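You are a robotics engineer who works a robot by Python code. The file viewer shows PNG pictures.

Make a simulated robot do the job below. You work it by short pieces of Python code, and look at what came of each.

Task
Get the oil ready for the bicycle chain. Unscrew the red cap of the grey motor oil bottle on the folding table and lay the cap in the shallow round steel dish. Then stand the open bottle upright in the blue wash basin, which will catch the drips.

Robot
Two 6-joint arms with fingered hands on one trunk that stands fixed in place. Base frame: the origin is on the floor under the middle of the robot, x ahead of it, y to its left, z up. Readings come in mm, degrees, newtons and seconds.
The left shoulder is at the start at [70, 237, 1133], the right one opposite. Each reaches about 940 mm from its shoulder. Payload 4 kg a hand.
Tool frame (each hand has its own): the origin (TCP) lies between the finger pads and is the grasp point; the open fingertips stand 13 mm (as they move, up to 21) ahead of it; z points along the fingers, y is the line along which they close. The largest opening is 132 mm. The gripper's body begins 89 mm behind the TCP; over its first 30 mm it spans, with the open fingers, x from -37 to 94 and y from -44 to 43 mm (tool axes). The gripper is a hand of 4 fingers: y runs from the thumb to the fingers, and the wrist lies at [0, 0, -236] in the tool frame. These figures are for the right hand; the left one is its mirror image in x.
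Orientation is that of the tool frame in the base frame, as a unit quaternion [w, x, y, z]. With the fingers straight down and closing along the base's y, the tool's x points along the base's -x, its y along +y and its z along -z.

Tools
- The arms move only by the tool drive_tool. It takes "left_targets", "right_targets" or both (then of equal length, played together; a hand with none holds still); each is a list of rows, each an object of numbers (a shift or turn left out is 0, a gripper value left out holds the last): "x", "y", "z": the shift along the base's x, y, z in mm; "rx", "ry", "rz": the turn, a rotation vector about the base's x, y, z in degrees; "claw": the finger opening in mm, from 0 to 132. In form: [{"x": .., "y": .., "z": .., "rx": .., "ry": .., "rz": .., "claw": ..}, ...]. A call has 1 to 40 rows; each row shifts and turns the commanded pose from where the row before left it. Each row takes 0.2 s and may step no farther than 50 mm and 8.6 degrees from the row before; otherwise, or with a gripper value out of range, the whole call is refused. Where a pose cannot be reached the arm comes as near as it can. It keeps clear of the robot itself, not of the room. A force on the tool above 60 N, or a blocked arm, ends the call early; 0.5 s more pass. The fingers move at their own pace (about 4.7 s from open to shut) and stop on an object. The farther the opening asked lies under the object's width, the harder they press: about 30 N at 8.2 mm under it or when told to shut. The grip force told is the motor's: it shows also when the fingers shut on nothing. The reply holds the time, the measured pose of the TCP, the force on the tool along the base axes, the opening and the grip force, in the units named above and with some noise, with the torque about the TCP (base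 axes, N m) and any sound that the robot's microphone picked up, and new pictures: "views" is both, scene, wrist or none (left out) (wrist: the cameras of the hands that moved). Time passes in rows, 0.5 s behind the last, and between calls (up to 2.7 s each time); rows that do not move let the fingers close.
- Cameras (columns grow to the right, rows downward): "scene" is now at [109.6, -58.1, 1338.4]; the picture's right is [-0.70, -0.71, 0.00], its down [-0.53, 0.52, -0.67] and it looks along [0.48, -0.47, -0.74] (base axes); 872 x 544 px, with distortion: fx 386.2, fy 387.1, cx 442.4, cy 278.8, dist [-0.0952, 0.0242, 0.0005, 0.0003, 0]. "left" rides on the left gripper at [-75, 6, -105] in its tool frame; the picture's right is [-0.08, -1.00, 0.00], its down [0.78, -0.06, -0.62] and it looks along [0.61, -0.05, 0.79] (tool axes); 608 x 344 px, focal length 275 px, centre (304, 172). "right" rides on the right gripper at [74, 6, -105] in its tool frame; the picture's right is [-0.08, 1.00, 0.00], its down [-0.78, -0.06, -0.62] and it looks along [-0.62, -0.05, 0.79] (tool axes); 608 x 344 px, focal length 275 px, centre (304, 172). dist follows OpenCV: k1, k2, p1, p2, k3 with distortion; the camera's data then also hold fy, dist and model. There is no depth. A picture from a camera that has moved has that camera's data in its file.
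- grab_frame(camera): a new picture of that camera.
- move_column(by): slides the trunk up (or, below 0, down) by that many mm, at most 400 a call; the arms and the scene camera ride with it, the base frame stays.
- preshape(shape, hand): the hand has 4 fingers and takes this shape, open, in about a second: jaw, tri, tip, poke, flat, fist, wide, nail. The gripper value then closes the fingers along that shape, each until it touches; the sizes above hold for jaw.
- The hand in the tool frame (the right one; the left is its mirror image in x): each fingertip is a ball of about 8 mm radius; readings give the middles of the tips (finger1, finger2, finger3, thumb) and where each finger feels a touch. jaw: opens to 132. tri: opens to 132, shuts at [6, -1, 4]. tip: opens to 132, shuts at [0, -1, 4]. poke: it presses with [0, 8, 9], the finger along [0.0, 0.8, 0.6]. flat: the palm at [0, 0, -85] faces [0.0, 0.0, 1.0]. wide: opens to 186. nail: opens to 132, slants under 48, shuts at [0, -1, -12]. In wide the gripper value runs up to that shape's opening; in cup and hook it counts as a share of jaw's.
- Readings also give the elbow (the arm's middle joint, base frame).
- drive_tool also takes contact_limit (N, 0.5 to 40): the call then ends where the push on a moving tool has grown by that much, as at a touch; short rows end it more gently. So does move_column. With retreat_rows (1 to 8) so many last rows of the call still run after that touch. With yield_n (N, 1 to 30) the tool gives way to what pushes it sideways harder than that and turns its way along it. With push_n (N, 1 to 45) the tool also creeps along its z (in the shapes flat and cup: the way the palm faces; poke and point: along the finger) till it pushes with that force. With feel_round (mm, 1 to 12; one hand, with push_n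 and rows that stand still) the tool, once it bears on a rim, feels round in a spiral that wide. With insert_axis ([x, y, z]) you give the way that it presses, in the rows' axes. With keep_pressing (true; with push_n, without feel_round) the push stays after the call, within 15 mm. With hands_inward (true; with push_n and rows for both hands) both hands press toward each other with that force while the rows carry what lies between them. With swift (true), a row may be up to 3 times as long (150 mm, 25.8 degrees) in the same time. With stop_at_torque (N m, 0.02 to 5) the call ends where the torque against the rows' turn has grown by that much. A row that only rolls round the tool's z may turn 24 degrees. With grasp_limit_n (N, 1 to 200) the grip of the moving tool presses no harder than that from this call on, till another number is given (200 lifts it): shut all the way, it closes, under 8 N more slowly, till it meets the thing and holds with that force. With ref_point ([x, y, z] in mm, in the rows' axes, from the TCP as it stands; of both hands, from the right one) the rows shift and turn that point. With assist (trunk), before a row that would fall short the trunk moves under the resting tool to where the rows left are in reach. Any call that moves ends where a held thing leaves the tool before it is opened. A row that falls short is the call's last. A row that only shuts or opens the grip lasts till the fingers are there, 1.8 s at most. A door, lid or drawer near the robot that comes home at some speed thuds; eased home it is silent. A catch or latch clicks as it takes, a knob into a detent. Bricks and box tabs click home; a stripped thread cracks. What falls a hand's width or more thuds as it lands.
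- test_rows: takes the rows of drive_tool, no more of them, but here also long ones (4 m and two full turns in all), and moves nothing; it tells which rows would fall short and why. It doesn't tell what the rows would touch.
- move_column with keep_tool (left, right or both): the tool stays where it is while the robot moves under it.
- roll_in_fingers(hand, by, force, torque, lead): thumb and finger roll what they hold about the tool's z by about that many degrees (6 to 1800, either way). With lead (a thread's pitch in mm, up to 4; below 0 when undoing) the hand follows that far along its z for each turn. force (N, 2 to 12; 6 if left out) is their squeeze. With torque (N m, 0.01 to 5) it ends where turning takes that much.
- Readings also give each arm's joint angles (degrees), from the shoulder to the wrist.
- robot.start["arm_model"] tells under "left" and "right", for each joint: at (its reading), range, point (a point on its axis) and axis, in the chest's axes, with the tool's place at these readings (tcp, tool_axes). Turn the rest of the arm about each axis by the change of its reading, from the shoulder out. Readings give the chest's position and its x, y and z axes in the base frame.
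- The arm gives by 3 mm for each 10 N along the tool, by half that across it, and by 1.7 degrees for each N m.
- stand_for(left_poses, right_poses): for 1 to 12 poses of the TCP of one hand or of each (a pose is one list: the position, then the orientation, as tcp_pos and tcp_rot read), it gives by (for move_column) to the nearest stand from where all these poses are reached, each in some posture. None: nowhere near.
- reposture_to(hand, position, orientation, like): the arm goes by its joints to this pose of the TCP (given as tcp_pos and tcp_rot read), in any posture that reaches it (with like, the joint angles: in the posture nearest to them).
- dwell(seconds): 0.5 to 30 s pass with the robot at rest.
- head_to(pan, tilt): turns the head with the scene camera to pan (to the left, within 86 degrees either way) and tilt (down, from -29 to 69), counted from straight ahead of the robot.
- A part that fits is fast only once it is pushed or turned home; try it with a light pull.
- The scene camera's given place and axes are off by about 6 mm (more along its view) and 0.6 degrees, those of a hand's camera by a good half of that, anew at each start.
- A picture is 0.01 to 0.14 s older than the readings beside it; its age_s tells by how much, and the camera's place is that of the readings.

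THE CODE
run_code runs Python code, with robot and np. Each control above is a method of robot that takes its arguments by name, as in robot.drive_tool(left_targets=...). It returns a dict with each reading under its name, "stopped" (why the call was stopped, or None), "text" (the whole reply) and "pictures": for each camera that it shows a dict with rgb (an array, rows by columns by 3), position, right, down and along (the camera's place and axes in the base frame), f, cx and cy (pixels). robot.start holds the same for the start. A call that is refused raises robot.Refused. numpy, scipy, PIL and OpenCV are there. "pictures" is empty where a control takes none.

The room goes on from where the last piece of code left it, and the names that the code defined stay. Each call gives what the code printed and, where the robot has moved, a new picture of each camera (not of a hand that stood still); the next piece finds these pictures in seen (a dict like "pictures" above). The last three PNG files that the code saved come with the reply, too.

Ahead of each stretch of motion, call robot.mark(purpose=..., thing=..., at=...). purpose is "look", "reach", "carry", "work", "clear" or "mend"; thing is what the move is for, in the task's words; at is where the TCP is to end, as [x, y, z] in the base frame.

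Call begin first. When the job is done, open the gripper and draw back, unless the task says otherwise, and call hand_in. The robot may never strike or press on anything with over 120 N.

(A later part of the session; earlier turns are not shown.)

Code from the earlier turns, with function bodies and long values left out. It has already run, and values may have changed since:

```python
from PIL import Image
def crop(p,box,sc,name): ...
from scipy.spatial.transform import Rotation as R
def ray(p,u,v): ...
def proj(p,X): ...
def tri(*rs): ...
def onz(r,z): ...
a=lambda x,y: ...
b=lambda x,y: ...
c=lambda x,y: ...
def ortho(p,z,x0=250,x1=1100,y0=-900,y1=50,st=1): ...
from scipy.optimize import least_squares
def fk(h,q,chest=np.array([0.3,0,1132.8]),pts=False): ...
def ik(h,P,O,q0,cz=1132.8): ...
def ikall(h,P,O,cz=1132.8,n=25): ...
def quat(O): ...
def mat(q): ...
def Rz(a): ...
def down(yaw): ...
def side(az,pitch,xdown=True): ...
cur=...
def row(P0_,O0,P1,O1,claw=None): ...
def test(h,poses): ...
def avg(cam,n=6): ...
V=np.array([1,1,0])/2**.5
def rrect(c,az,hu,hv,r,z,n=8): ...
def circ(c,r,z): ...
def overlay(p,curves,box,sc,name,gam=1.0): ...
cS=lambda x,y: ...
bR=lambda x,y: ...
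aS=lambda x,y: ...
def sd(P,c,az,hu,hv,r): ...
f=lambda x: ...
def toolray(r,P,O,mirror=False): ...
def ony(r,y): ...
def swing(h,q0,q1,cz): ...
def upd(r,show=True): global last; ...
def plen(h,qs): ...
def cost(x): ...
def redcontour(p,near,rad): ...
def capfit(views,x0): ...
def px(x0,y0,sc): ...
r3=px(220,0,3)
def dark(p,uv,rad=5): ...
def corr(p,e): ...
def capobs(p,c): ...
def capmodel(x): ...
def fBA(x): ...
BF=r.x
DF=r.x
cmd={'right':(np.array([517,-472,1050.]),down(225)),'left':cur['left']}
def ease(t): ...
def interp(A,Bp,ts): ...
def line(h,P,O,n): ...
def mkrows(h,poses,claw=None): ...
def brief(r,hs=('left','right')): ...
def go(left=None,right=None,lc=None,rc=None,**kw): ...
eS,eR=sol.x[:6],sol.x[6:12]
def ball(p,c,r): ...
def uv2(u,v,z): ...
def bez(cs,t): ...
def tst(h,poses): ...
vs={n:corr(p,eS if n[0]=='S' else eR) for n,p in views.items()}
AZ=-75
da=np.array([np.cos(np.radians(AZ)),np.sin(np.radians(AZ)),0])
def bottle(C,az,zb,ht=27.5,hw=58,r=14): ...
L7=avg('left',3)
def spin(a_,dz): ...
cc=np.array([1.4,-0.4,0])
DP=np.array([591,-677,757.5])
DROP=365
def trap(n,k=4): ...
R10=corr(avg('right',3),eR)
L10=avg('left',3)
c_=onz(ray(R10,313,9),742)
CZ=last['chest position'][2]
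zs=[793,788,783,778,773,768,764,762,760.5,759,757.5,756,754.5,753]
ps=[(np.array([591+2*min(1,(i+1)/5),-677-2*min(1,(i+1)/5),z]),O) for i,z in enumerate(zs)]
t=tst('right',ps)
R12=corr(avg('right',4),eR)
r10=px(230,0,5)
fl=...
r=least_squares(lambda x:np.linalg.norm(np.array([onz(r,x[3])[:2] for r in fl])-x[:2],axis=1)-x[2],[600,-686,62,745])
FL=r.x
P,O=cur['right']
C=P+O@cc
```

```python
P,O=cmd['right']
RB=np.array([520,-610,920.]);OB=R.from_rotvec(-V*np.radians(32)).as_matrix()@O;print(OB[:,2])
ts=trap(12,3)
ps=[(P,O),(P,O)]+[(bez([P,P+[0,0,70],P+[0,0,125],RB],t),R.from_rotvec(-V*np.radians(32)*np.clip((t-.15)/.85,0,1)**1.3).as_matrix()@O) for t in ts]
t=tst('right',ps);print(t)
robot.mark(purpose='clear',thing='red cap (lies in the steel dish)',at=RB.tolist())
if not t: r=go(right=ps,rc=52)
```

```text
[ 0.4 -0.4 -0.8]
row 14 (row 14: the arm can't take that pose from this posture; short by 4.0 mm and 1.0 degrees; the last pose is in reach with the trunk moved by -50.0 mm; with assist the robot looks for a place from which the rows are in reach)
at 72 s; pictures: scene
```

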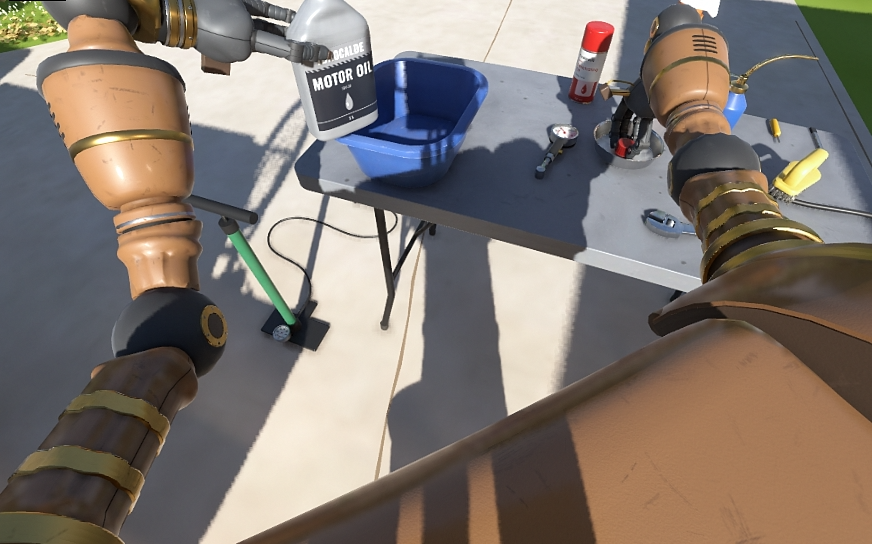

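```python
RB=np.array([570,-615,905.])
ps=[(P,O)]+[(bez([P,P+[0,0,60],P+[0,0,110],RB],t),R.from_rotvec(-V*np.radians(26)*np.clip((t-.15)/.85,0,1)**1.3).as_matrix()@O) for t in ts]
t=tst('right',ps);print(t,ik('right',*ps[-1],last['right_joint angles'],CZ))
robot.mark(purpose='clear',thing='red cap (lies in the steel dish)',at=RB.tolist())
if not t: r=go(right=ps,rc=[52]*6+[85]*7)
L13=avg('left',4);S13=corr(avg('scene',4),eS)
cvb=[rrect(BF,*BF[2:]),rrect(BF,BF[2],120,88,50,745)]
overlay(L13,cvb,(100,0,500,290),3,'a.png',.7);overlay(S13,cvb,(180,0,520,210),4,'b.png',.8);
```

```text
None (array([  35. ,   55.6,    0. ,   93.3,   37.5, -107.7,   18.6]), np.float64(3.057622209445197e-13))
t 77.0 stopped None {"right joints allow a turn about the tool's z of": [150.0, -190.0]}
{'left_tcp_pos': [713.7, -98.3, 1034.8], 'left_tcp_rot': [0.415, 0.518, 0.676, -0.32], 'left_wrist_force': [0.8, -0.2, -1.3], 'left_wrist_torque': [0.22, 0.07, -0.03], 'left_width': 49.5, 'left_finger_force': 30.4, 'left_fingertips': [[-23.5, 29.3, 4.9], [0.2, 32.2, 4.5], [22.7, 29.8, 5.0], [0.0, -35.5, 3.8]], 'left_touch': [[-22.3, 25.3, 4.2], [-0.1, 27.0, 5.1], [21.8, 24.2, 6.6], [0.9, -30.5, 3.2]], 'left_joint angles': [61.3, -15.1, 0.0, 70.7, 46.5, -93.5, 46.6]}
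{'right_tcp_pos': [569.8, -617.1, 902.7], 'right_tcp_rot': [0.219, 0.823, 0.522, 0.046], 'right_wrist_force': [-0.2, -0.3, -1.0], 'right_wrist_torque': [-0.03, 0.0, -0.01], 'right_width': 82.0, 'right_finger_force': 0.1, 'right_fingertips': [[23.0, 50.1, 5.0], [-0.4, 49.6, 5.2], [-23.1, 50.0, 5.2], [-0.5, -50.4, 2.7]], 'right_joint angles': [34.8, 55.7, 0.0, 93.3, 37.5, -107.8, 19.2]}
at 77 s; pictures: scene, right, a.png, b.png
```

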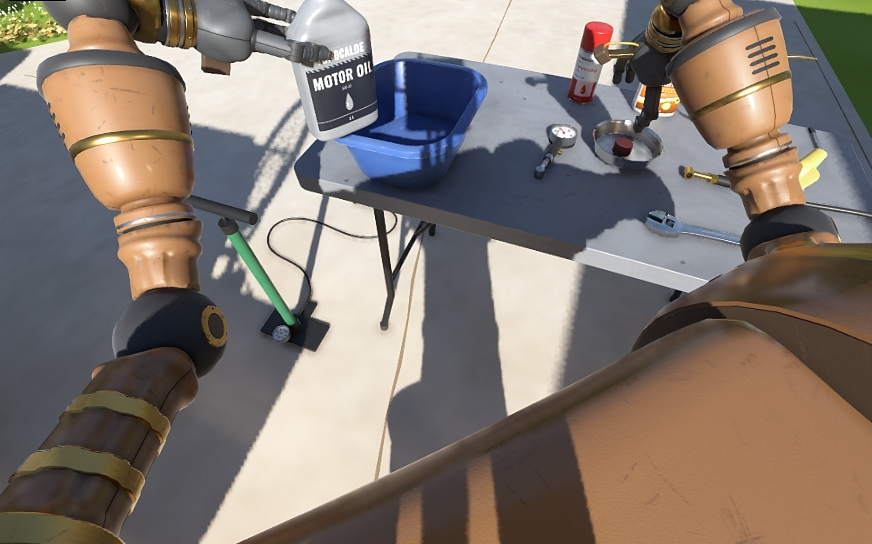

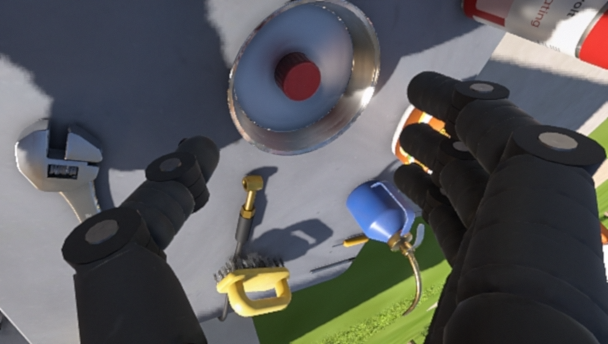

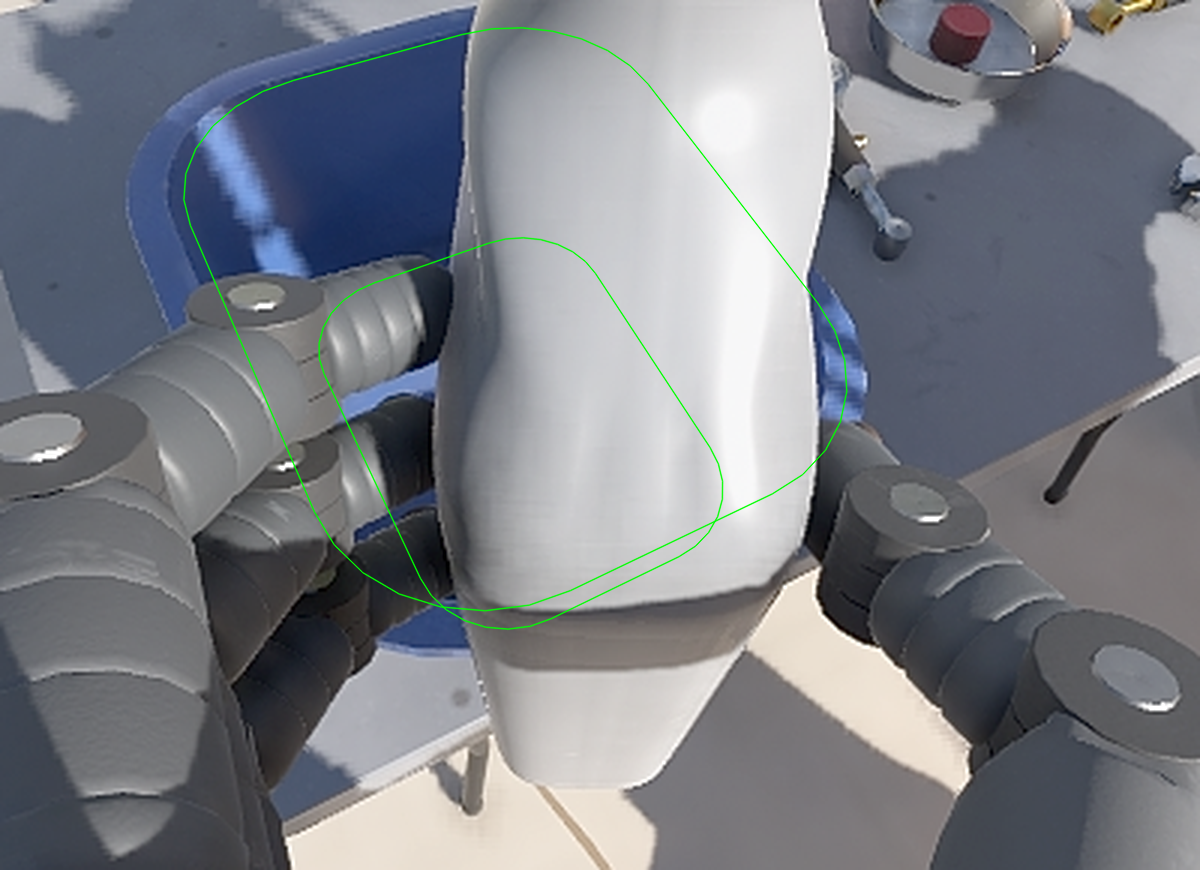

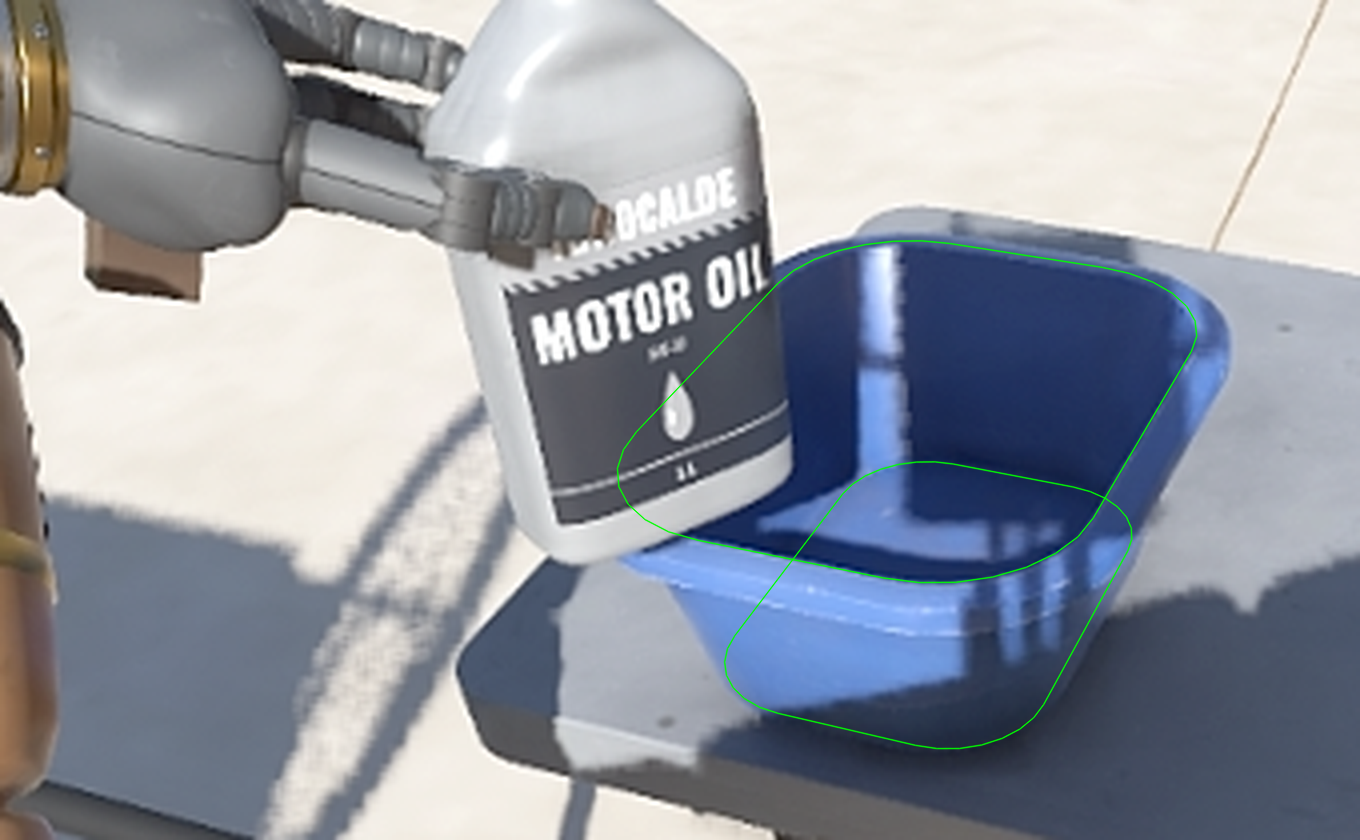

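```python
P,O=cur['left'];sb=px(180,0,4);nrm=O[:,1]
def onface(p,uv,P,O):
    o,d=ray(p,*uv);n_=O[:,1];X=o+d*((P-28.5*n_-o)@n_)/(d@n_);return np.array([(X-P)@da,X[2]])
pts=[onface(S13,sb(*u),P,O) for u in [(508,290),(560,523),(686,476),(790,436),(672,375),(690,530)]];print(pts)
print('tilt left edge',np.degrees(np.arctan2(*(pts[0]-pts[1]))),'bottom edge',np.degrees(np.arctan2(*(pts[3]-pts[1])[::-1])))
print('hand pitch',np.degrees(np.arcsin(-O[2,2])),'roll',np.degrees(np.arcsin(O[2,1])))
C=P+31*da-1*nrm;zb=P[2]-138
cvv=bottle(C,AZ,zb,27.5,57,15)
overlay(S13,cvv,(180,0,520,210),4,'b.png',.8)
Image.fromarray(np.vstack([L7['rgb'],L10['rgb'],L13['rgb']])).save('a.png')
# final pose margins
def handpts(open_=0):
    o=open_;p=[]
    for x in(-23,0,23): p+=[(x,31+o,5,7.5),(x,46+o*.6,-17,10),(x,53+o*.2,-49,12),(x,42,-68,10),(x,30,-85,10)]
    p+=[(0,-36-o,4,9),(0,-43-o*.6,-17,11),(0,-57-o*.2,-49,13),(0,-40,-70,10),(55,8,-105,0),(55,8,-135,0),(30,25,-100,10),(30,-25,-100,10)]
    return np.array(p,float)
rim=np.concatenate([np.concatenate([np.linspace(a_,b_,12) for a_,b_ in zip(c_[:-1],c_[1:])]) for c_ in [rrect(BF,BF[2],BF[3]+k,BF[4]+k,BF[5]+k,865) for k in (0,5,10,15)]])
for az,Pf in [(-75,[772,-220]),(-74,[776,-220]),(-75,[774,-224]),(-72,[782,-220]),(-70,[790,-218])]:
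    Of=side(az,25.7);Pf=np.array(Pf+[882.]);d_=np.array([np.cos(np.radians(az)),np.sin(np.radians(az)),0])
    hp=handpts(10);W=hp[:,:3]@Of.T+Pf;gap=np.linalg.norm(W[:,None]-rim[None],axis=2).min(1)-hp[:,3]
    foot=rrect(Pf+31*d_,az,57,27.5,15,745)
    print(az,Pf,'rim gap',gap.min().round(1),hp[gap.argmin()],'floor margin',-sd(foot,BF[:2],BF[2],120,88,50).max().round(1),ik('left',Pf,Of,last['left_joint angles'],CZ)[0],ik('left',Pf+[0,0,90],Of,last['left_joint angles'],CZ)[0],tst('left',[(Pf+[0,0,z],Of) for z in (155,120,90,50,0,-12)]))
```

```text
[array([ -22.5, 1012.1]), array([-27.4, 922.4]), array([ 28.6, 918.7]), array([ 78.2, 916.3]), array([ 31.5, 960.5]), array([ 25.4, 895.3])]
tilt left edge 3.1334706651561386 bottom edge -3.335199144865225
hand pitch 26.789169123505374 roll -0.15471039595263808
-75 [ 772. -220.  882.] rim gap 14.4 [  55.    8. -105.    0.] floor margin 26.3 [ 71.1 -21.4   0.   21.1  51.1 -60.7  20.2] [ 75.1 -21.9   0.   28.5  47.7 -67.1  30.4] None
-74 [ 776. -220.  882.] rim gap 13.9 [  55.    8. -105.    0.] floor margin 29.2 [ 71.8 -21.4   0.   19.7  51.3 -59.3  20.2] [ 75.5 -21.9   0.   27.7  47.5 -66.   30.8] None
-75 [ 774. -224.  882.] rim gap 13.1 [  55.    8. -105.    0.] floor margin 30.5 [ 76.8 -21.4   0.   10.2  55.6 -56.9  15.3] [ 77.1 -22.    0.   24.7  48.9 -65.5  29.1] None
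-72 [ 782. -220.  882.] rim gap 13.5 [  55.    8. -105.    0.] floor margin 33.7 [ 71.5 -21.6   0.   20.2  50.2 -57.6  21.8] [ 75.3 -22.1   0.   28.   46.2 -64.4  32.3] None
-70 [ 790. -218.  882.] rim gap 9.7 [ 23.  55. -49.  12.] floor margin 27.4 [ 72.7 -21.6   0.   18.   50.3 -55.2  22.2] [ 75.9 -22.1   0.   26.8  45.5 -62.5  33.2] None
at 77 s; pictures: scene, b.png, a.png
```

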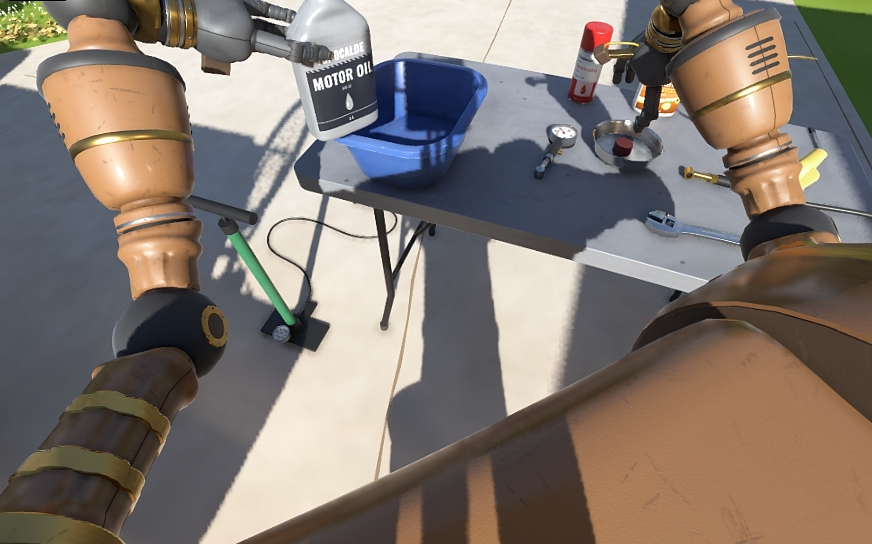

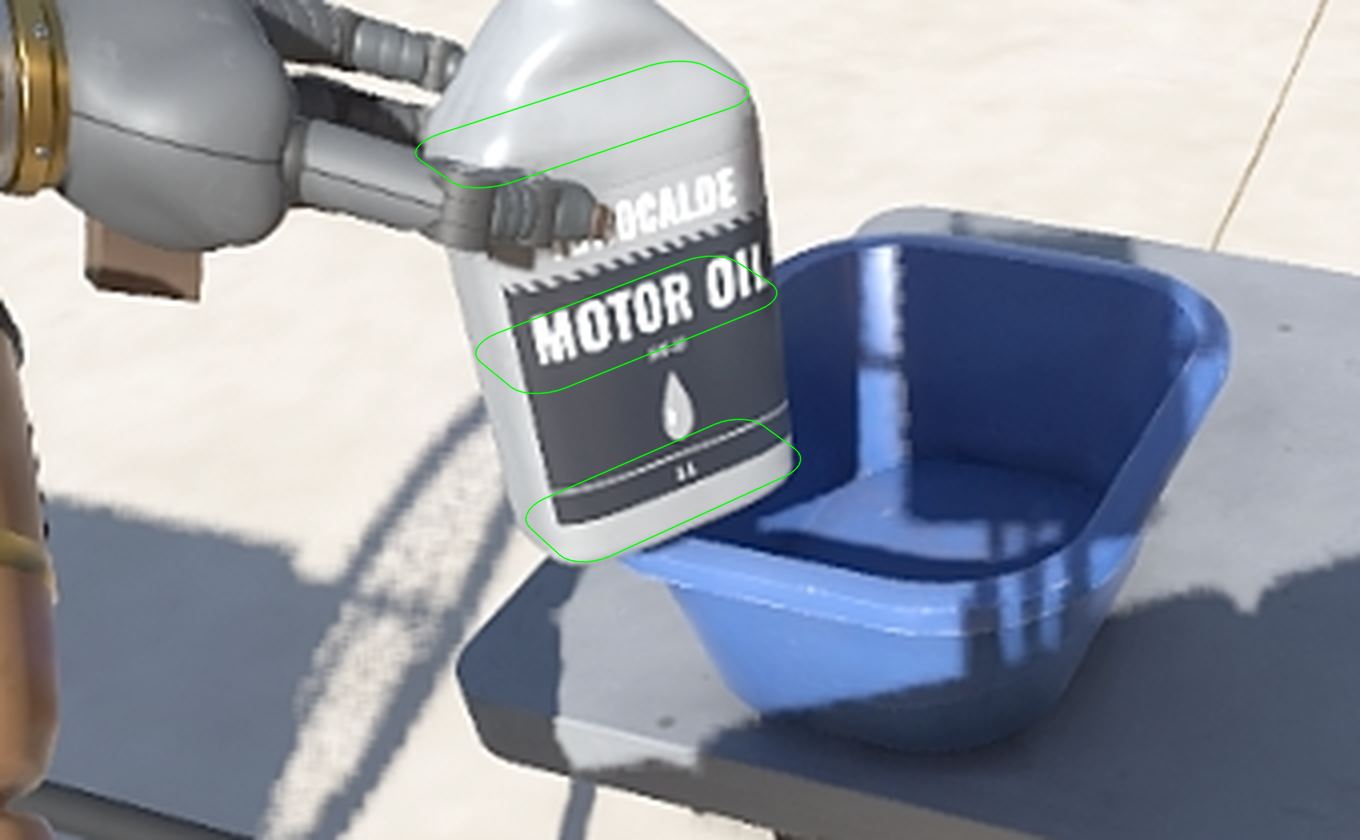

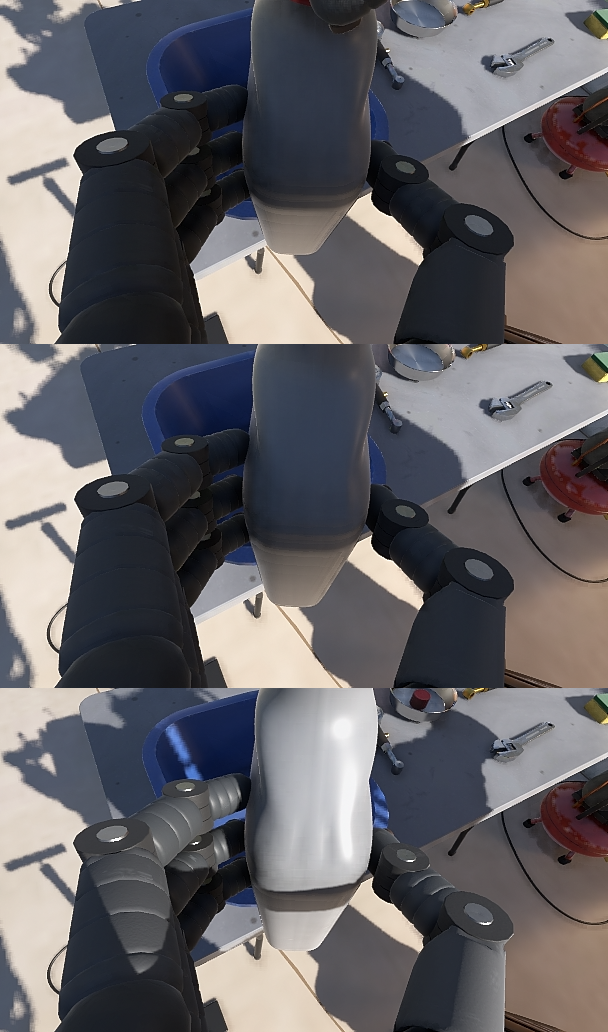

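```python
Of=side(-74,23.2);Pf=np.array([777,-224,908.]);d_=np.array([np.cos(np.radians(-74)),np.sin(np.radians(-74)),0])
P,O=cmd['left'];ts=trap(20,5)
Os=interp((P,O),(P,Of),np.clip(ts/.55,0,1))
ps=[(bez([P,[765,-190,1042],[779,-226,1050],[777,-224,1010],Pf],t),o[1]) for t,o in zip(ts,Os)]
for p_,o in ps[::2]:
    print(p_,'inside rim by',round(-sd(rrect(p_+28*d_,-74,60,27.5,15,865),BF[:2],*BF[2:6]).max()),'base over rim',round(p_[2]-142-865))
t=tst('left',ps+[(Pf+[0,0,-32],Of)]);print(t)
robot.mark(purpose='carry',thing='open motor oil bottle (into the blue wash basin)',at=[777,-224,885])
if not t: r=go(left=ps)
```

```text
[ 717.3 -101.6 1038.7] inside rim by -74 base over rim 32
[ 728.7 -123.  1039.6] inside rim by -50 base over rim 33
[ 745.3 -155.2 1040.7] inside rim by -15 base over rim 34
[ 758.8 -182.4 1039.5] inside rim by 14 base over rim 32
[ 767.8 -201.4 1033.6] inside rim by 33 base over rim 27
[ 773.2 -213.7 1021.4] inside rim by 46 base over rim 14
[ 776.  -220.5 1001.2] inside rim by 52 base over rim -6
[ 776.9 -223.4  971.8] inside rim by 55 base over rim -35
[ 777.  -224.   936.5] inside rim by 56 base over rim -70
[ 777. -224.  913.] inside rim by 56 base over rim -94
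None
t 81.5 stopped None {"left joints allow a turn about the tool's z of": [190.0, -150.0]}
{'left_tcp_pos': [776.6, -223.4, 905.5], 'left_tcp_rot': [0.436, 0.505, 0.669, -0.327], 'left_wrist_force': [0.3, -0.3, 0.1], 'left_wrist_torque': [0.22, 0.07, -0.01], 'left_width': 49.5, 'left_finger_force': 30.4, 'left_fingertips': [[-23.5, 29.3, 4.9], [0.2, 32.2, 4.5], [22.7, 29.8, 5.0], [0.0, -35.5, 3.8]], 'left_touch': [[-21.4, 24.9, 5.1], [-0.2, 27.1, 5.1], [21.6, 25.4, 6.4], [0.2, -30.0, 1.9]], 'left_joint angles': [71.1, -21.6, 0.0, 24.0, 51.2, -60.8, 22.4]}
{'right_tcp_pos': [569.1, -614.8, 902.8], 'right_tcp_rot': [0.218, 0.823, 0.523, 0.046], 'right_wrist_force': [-0.7, 0.0, 0.4], 'right_wrist_torque': [-0.04, 0.01, -0.01], 'right_width': 82.0, 'right_finger_force': 0.0, 'right_fingertips': [[23.0, 50.1, 5.0], [-0.4, 49.6, 5.2], [-23.1, 50.0, 5.2], [-0.5, -50.4, 2.7]], 'right_joint angles': [35.0, 55.5, 0.0, 93.3, 37.3, -108.0, 19.0]}
at 81 s; pictures: scene, left
```

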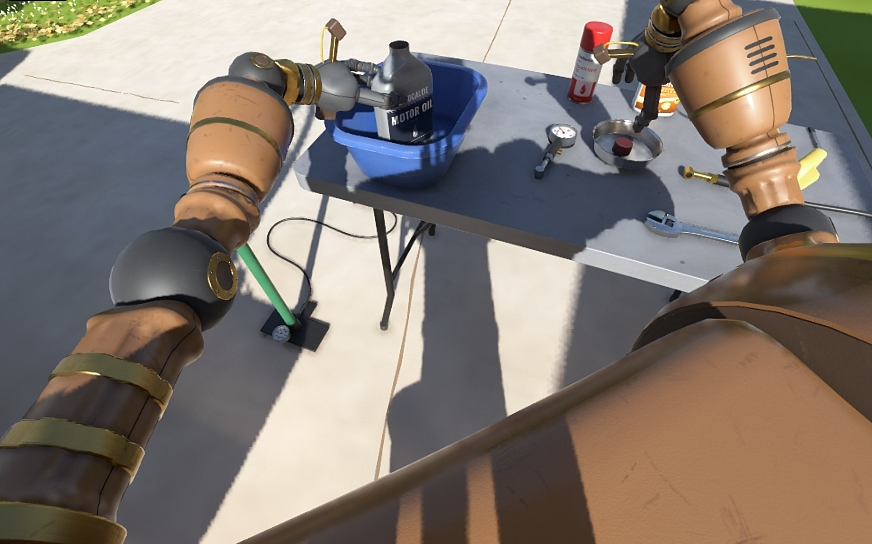

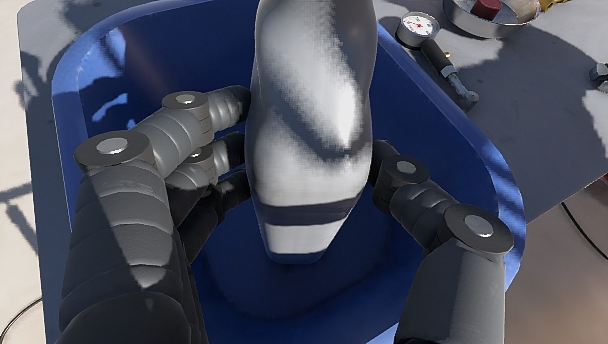

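```python
ps=[(Pf+[0,0,-d],Of) for d in (3,6,9,12,14,16,18,20,22,24,26,28)]
r=go(left=ps,contact_limit=5)
S14=corr(avg('scene',4),eS);overlay(S14,cvb,(280,10,500,200),5,'b.png',.8);
```

```text
t 84.7 stopped stopped in row 12 (left hand): the force on the tool changed by as much as was asked; the commanded pose now lies on the row's line, as far along as the tool got {"left joints allow a turn about the tool's z of": [190.0, -160.0], 'stopped in row 12 (left hand)': "the force on the tool changed by as much as was asked; the commanded pose now lies on the row's line, as far along as the tool got"}
{'left_tcp_pos': [775.5, -225.6, 883.1], 'left_tcp_rot': [0.437, 0.505, 0.668, -0.328], 'left_wrist_force': [0.0, 0.5, 0.3], 'left_wrist_torque': [0.2, 0.1, -0.02], 'left_width': 49.5, 'left_finger_force': 30.0, 'left_fingertips': [[-23.5, 29.3, 4.9], [0.2, 32.2, 4.5], [22.7, 29.8, 5.0], [0.0, -35.5, 3.8]], 'left_touch': [[-21.1, 24.9, 4.7], [-0.3, 26.7, 4.8], [21.9, 24.8, 6.8], [-0.3, -30.3, 3.1]], 'left_joint angles': [72.0, -21.5, 0.0, 18.2, 54.1, -57.8, 17.8]}
{'right_tcp_pos': [568.2, -615.7, 904.2], 'right_tcp_rot': [0.218, 0.823, 0.523, 0.047], 'right_wrist_force': [0.3, -0.4, 0.4], 'right_wrist_torque': [0.0, 0.05, 0.01], 'right_width': 82.0, 'right_finger_force': 0.1, 'right_fingertips': [[23.0, 50.1, 5.0], [-0.4, 49.6, 5.2], [-23.1, 50.0, 5.2], [-0.5, -50.4, 2.7]], 'right_joint angles': [34.6, 55.9, 0.0, 93.4, 37.8, -107.7, 19.3]}
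at 85 s; pictures: scene, left, b.png
```

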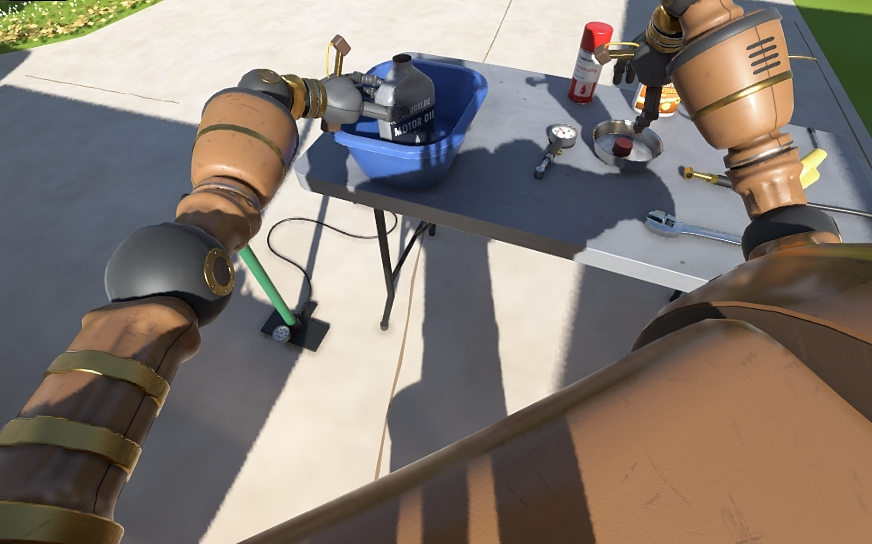

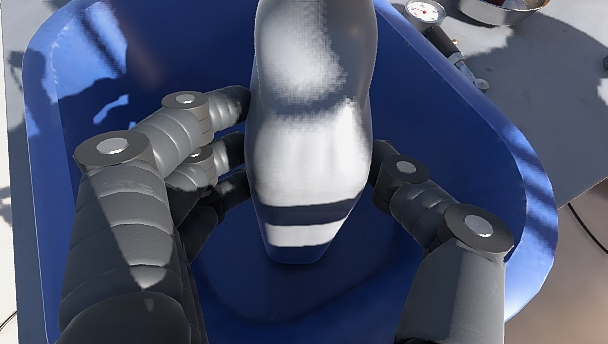

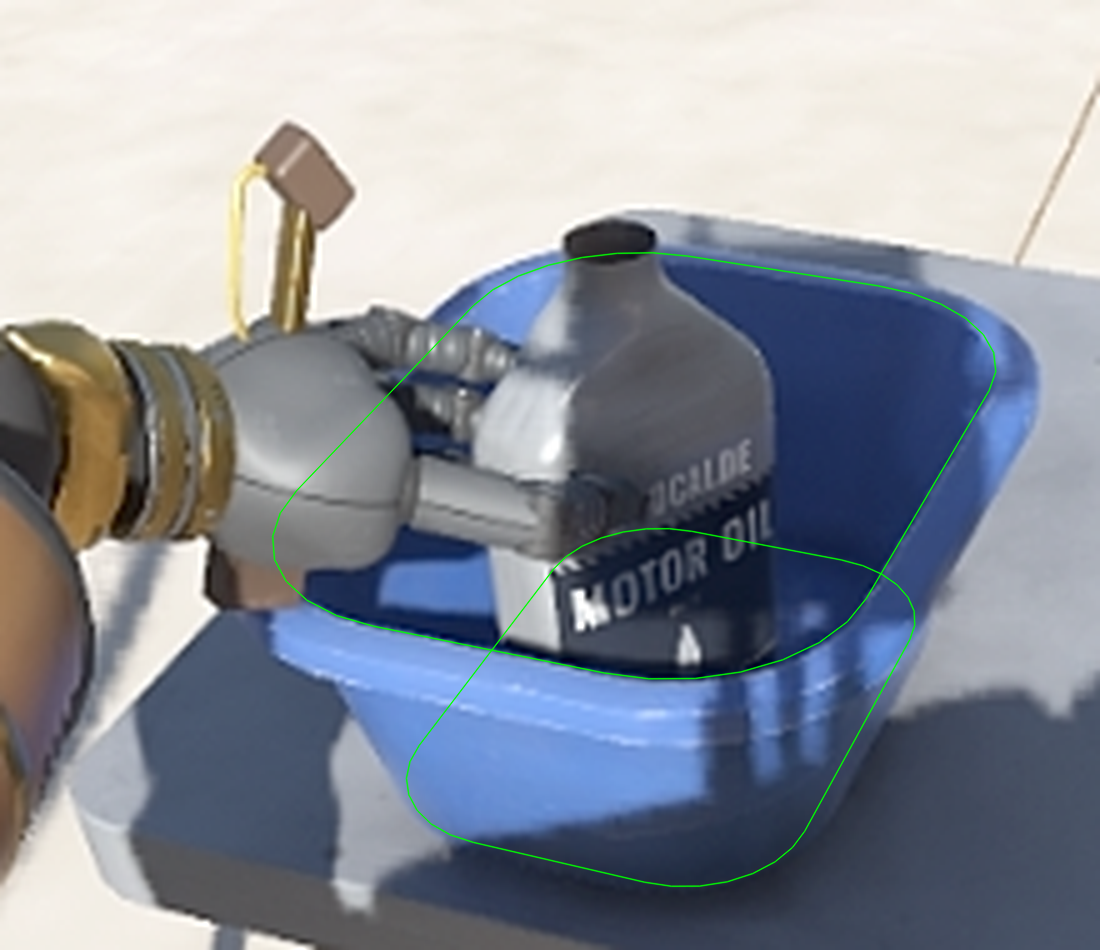

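```python
P,O=cmd['left']
r=go(left=[(P+[0,0,-1.5],O),(P+[0,0,-3],O)])
```

```text
t 85.5 stopped None {"left joints allow a turn about the tool's z of": [190.0, -160.0]}
{'left_tcp_pos': [775.8, -225.2, 882.8], 'left_tcp_rot': [0.437, 0.505, 0.667, -0.329], 'left_wrist_force': [-0.4, -1.2, 4.9], 'left_wrist_torque': [0.15, 0.12, 0.0], 'left_width': 49.5, 'left_finger_force': 29.9, 'left_fingertips': [[-23.5, 29.3, 4.9], [0.2, 32.2, 4.5], [22.7, 29.8, 5.0], [0.0, -35.5, 3.8]], 'left_touch': [[-21.7, 25.2, 5.4], [-0.5, 27.0, 4.8], [22.0, 24.4, 7.1], [-0.2, -29.8, 3.2]], 'left_joint angles': [72.8, -21.4, 0.0, 16.6, 55.0, -57.2, 16.8]}
{'right_tcp_pos': [568.3, -615.8, 904.2], 'right_tcp_rot': [0.218, 0.823, 0.523, 0.047], 'right_wrist_force': [0.2, 0.4, -0.2], 'right_wrist_torque': [-0.02, -0.02, 0.01], 'right_width': 82.0, 'right_finger_force': 0.0, 'right_fingertips': [[23.0, 50.1, 5.0], [-0.4, 49.6, 5.2], [-23.1, 50.0, 5.2], [-0.5, -50.4, 2.7]], 'right_joint angles': [34.6, 56.0, 0.0, 93.4, 37.8, -107.7, 19.3]}
at 85 s; pictures: scene
```

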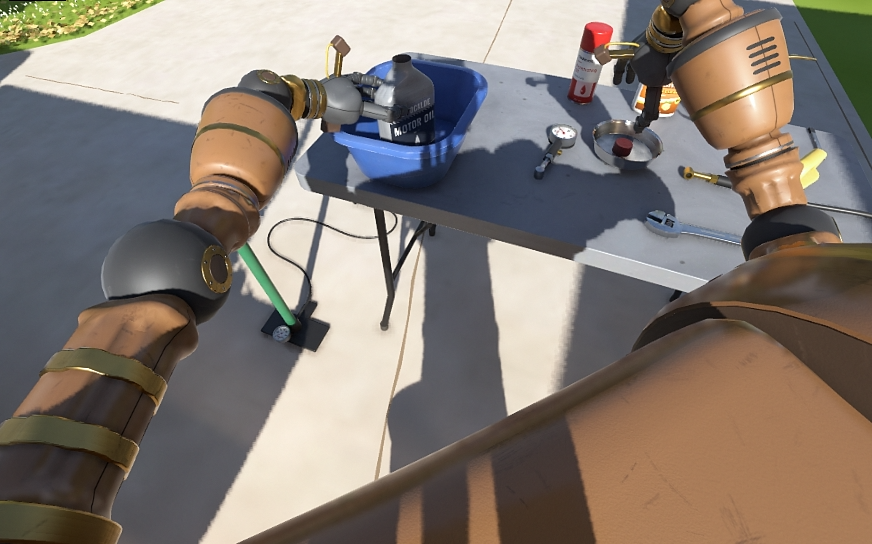

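```python
P,O=cmd['left'];LB=P-175*d_+[0,0,115];ts=trap(13,4)
ps=[(P,O)]+[(bez([P,P-60*d_+[0,0,55],LB],t),O) for t in ts]
t=tst('left',ps);print(t)
robot.mark(purpose='clear',thing='open motor oil bottle (stands in the blue wash basin)',at=LB.tolist())
if not t: r=go(left=ps,lc=[76]*7+[110]*7)
S15=corr(avg('scene',4),eS);overlay(S15,cvb+[circ(DF,DF[2],DF[3])],(280,10,700,210),3,'b.png',.8);
```

```text
None
t 90.9 stopped None {"left joints allow a turn about the tool's z of": [210.0, -130.0]}
{'left_tcp_pos': [730.3, -56.7, 992.6], 'left_tcp_rot': [0.438, 0.505, 0.667, -0.33], 'left_wrist_force': [0.4, -0.3, -0.1], 'left_wrist_torque': [0.0, -0.03, 0.02], 'left_width': 110.0, 'left_finger_force': 0.1, 'left_fingertips': [[-23.2, 62.8, 5.8], [-0.2, 62.8, 6.0], [22.2, 61.6, 4.8], [0.2, -65.2, 3.9]], 'left_joint angles': [56.3, -9.8, 0.0, 70.8, 52.8, -89.6, 41.4]}
{'right_tcp_pos': [569.5, -616.0, 903.3], 'right_tcp_rot': [0.218, 0.823, 0.523, 0.047], 'right_wrist_force': [-0.2, 0.1, 0.1], 'right_wrist_torque': [0.01, 0.03, -0.02], 'right_width': 82.0, 'right_finger_force': 0.1, 'right_fingertips': [[23.0, 50.1, 5.0], [-0.4, 49.6, 5.2], [-23.1, 50.0, 5.2], [-0.5, -50.4, 2.7]], 'right_joint angles': [34.7, 55.9, 0.0, 93.4, 37.8, -107.8, 19.3]}
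at 91 s; pictures: scene, left, b.png
```

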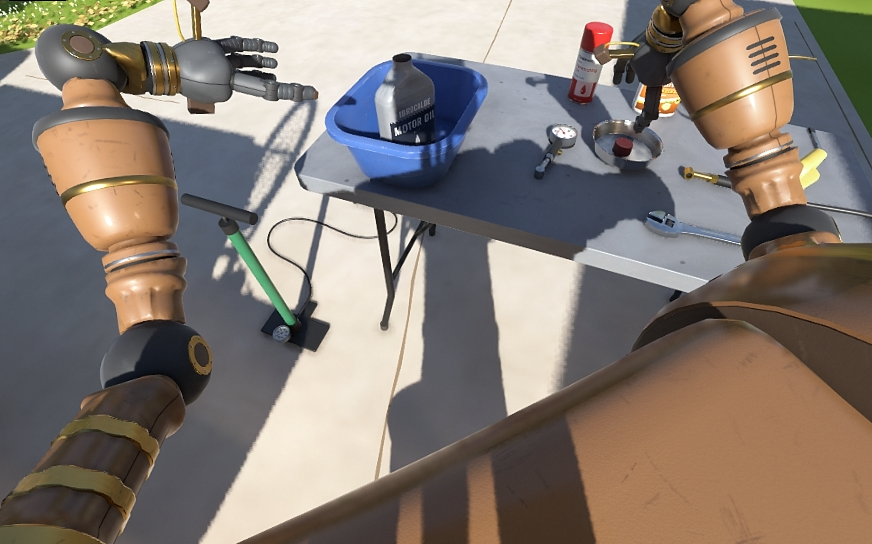

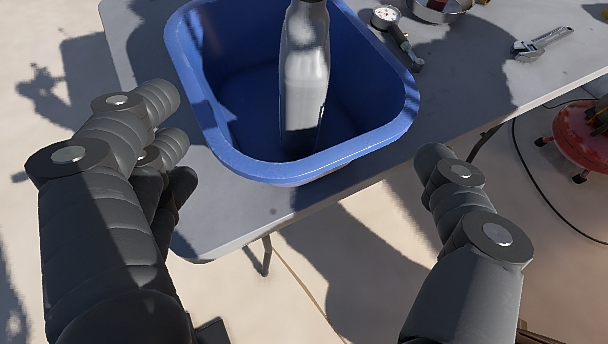

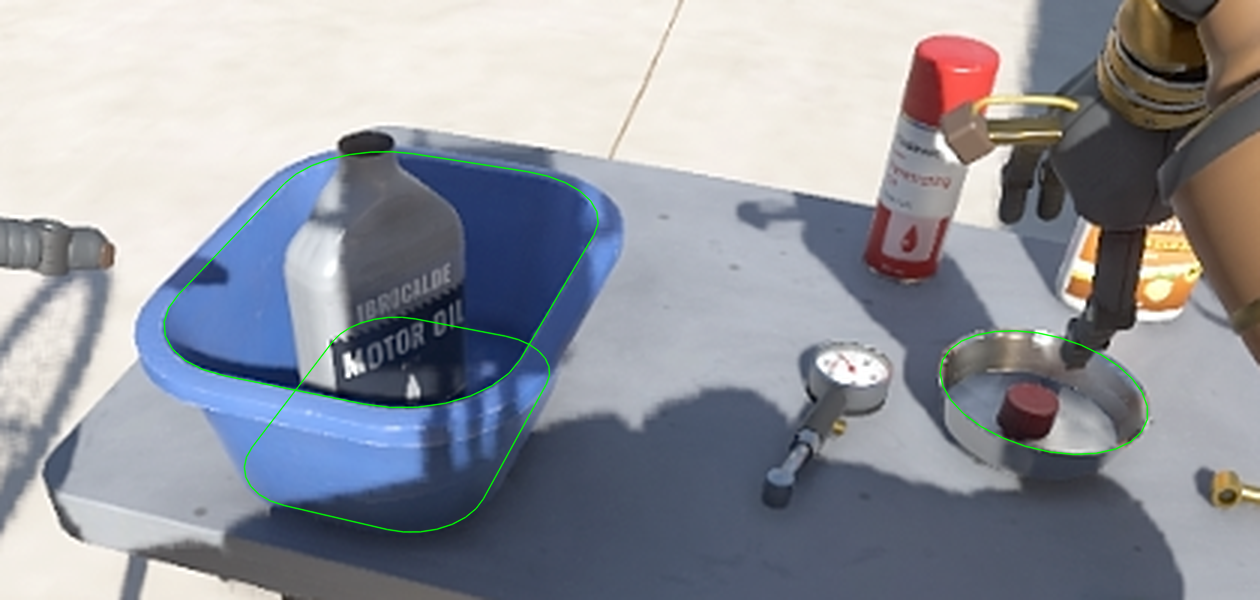

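Request:
hand_in()

```text
Handed in.
```

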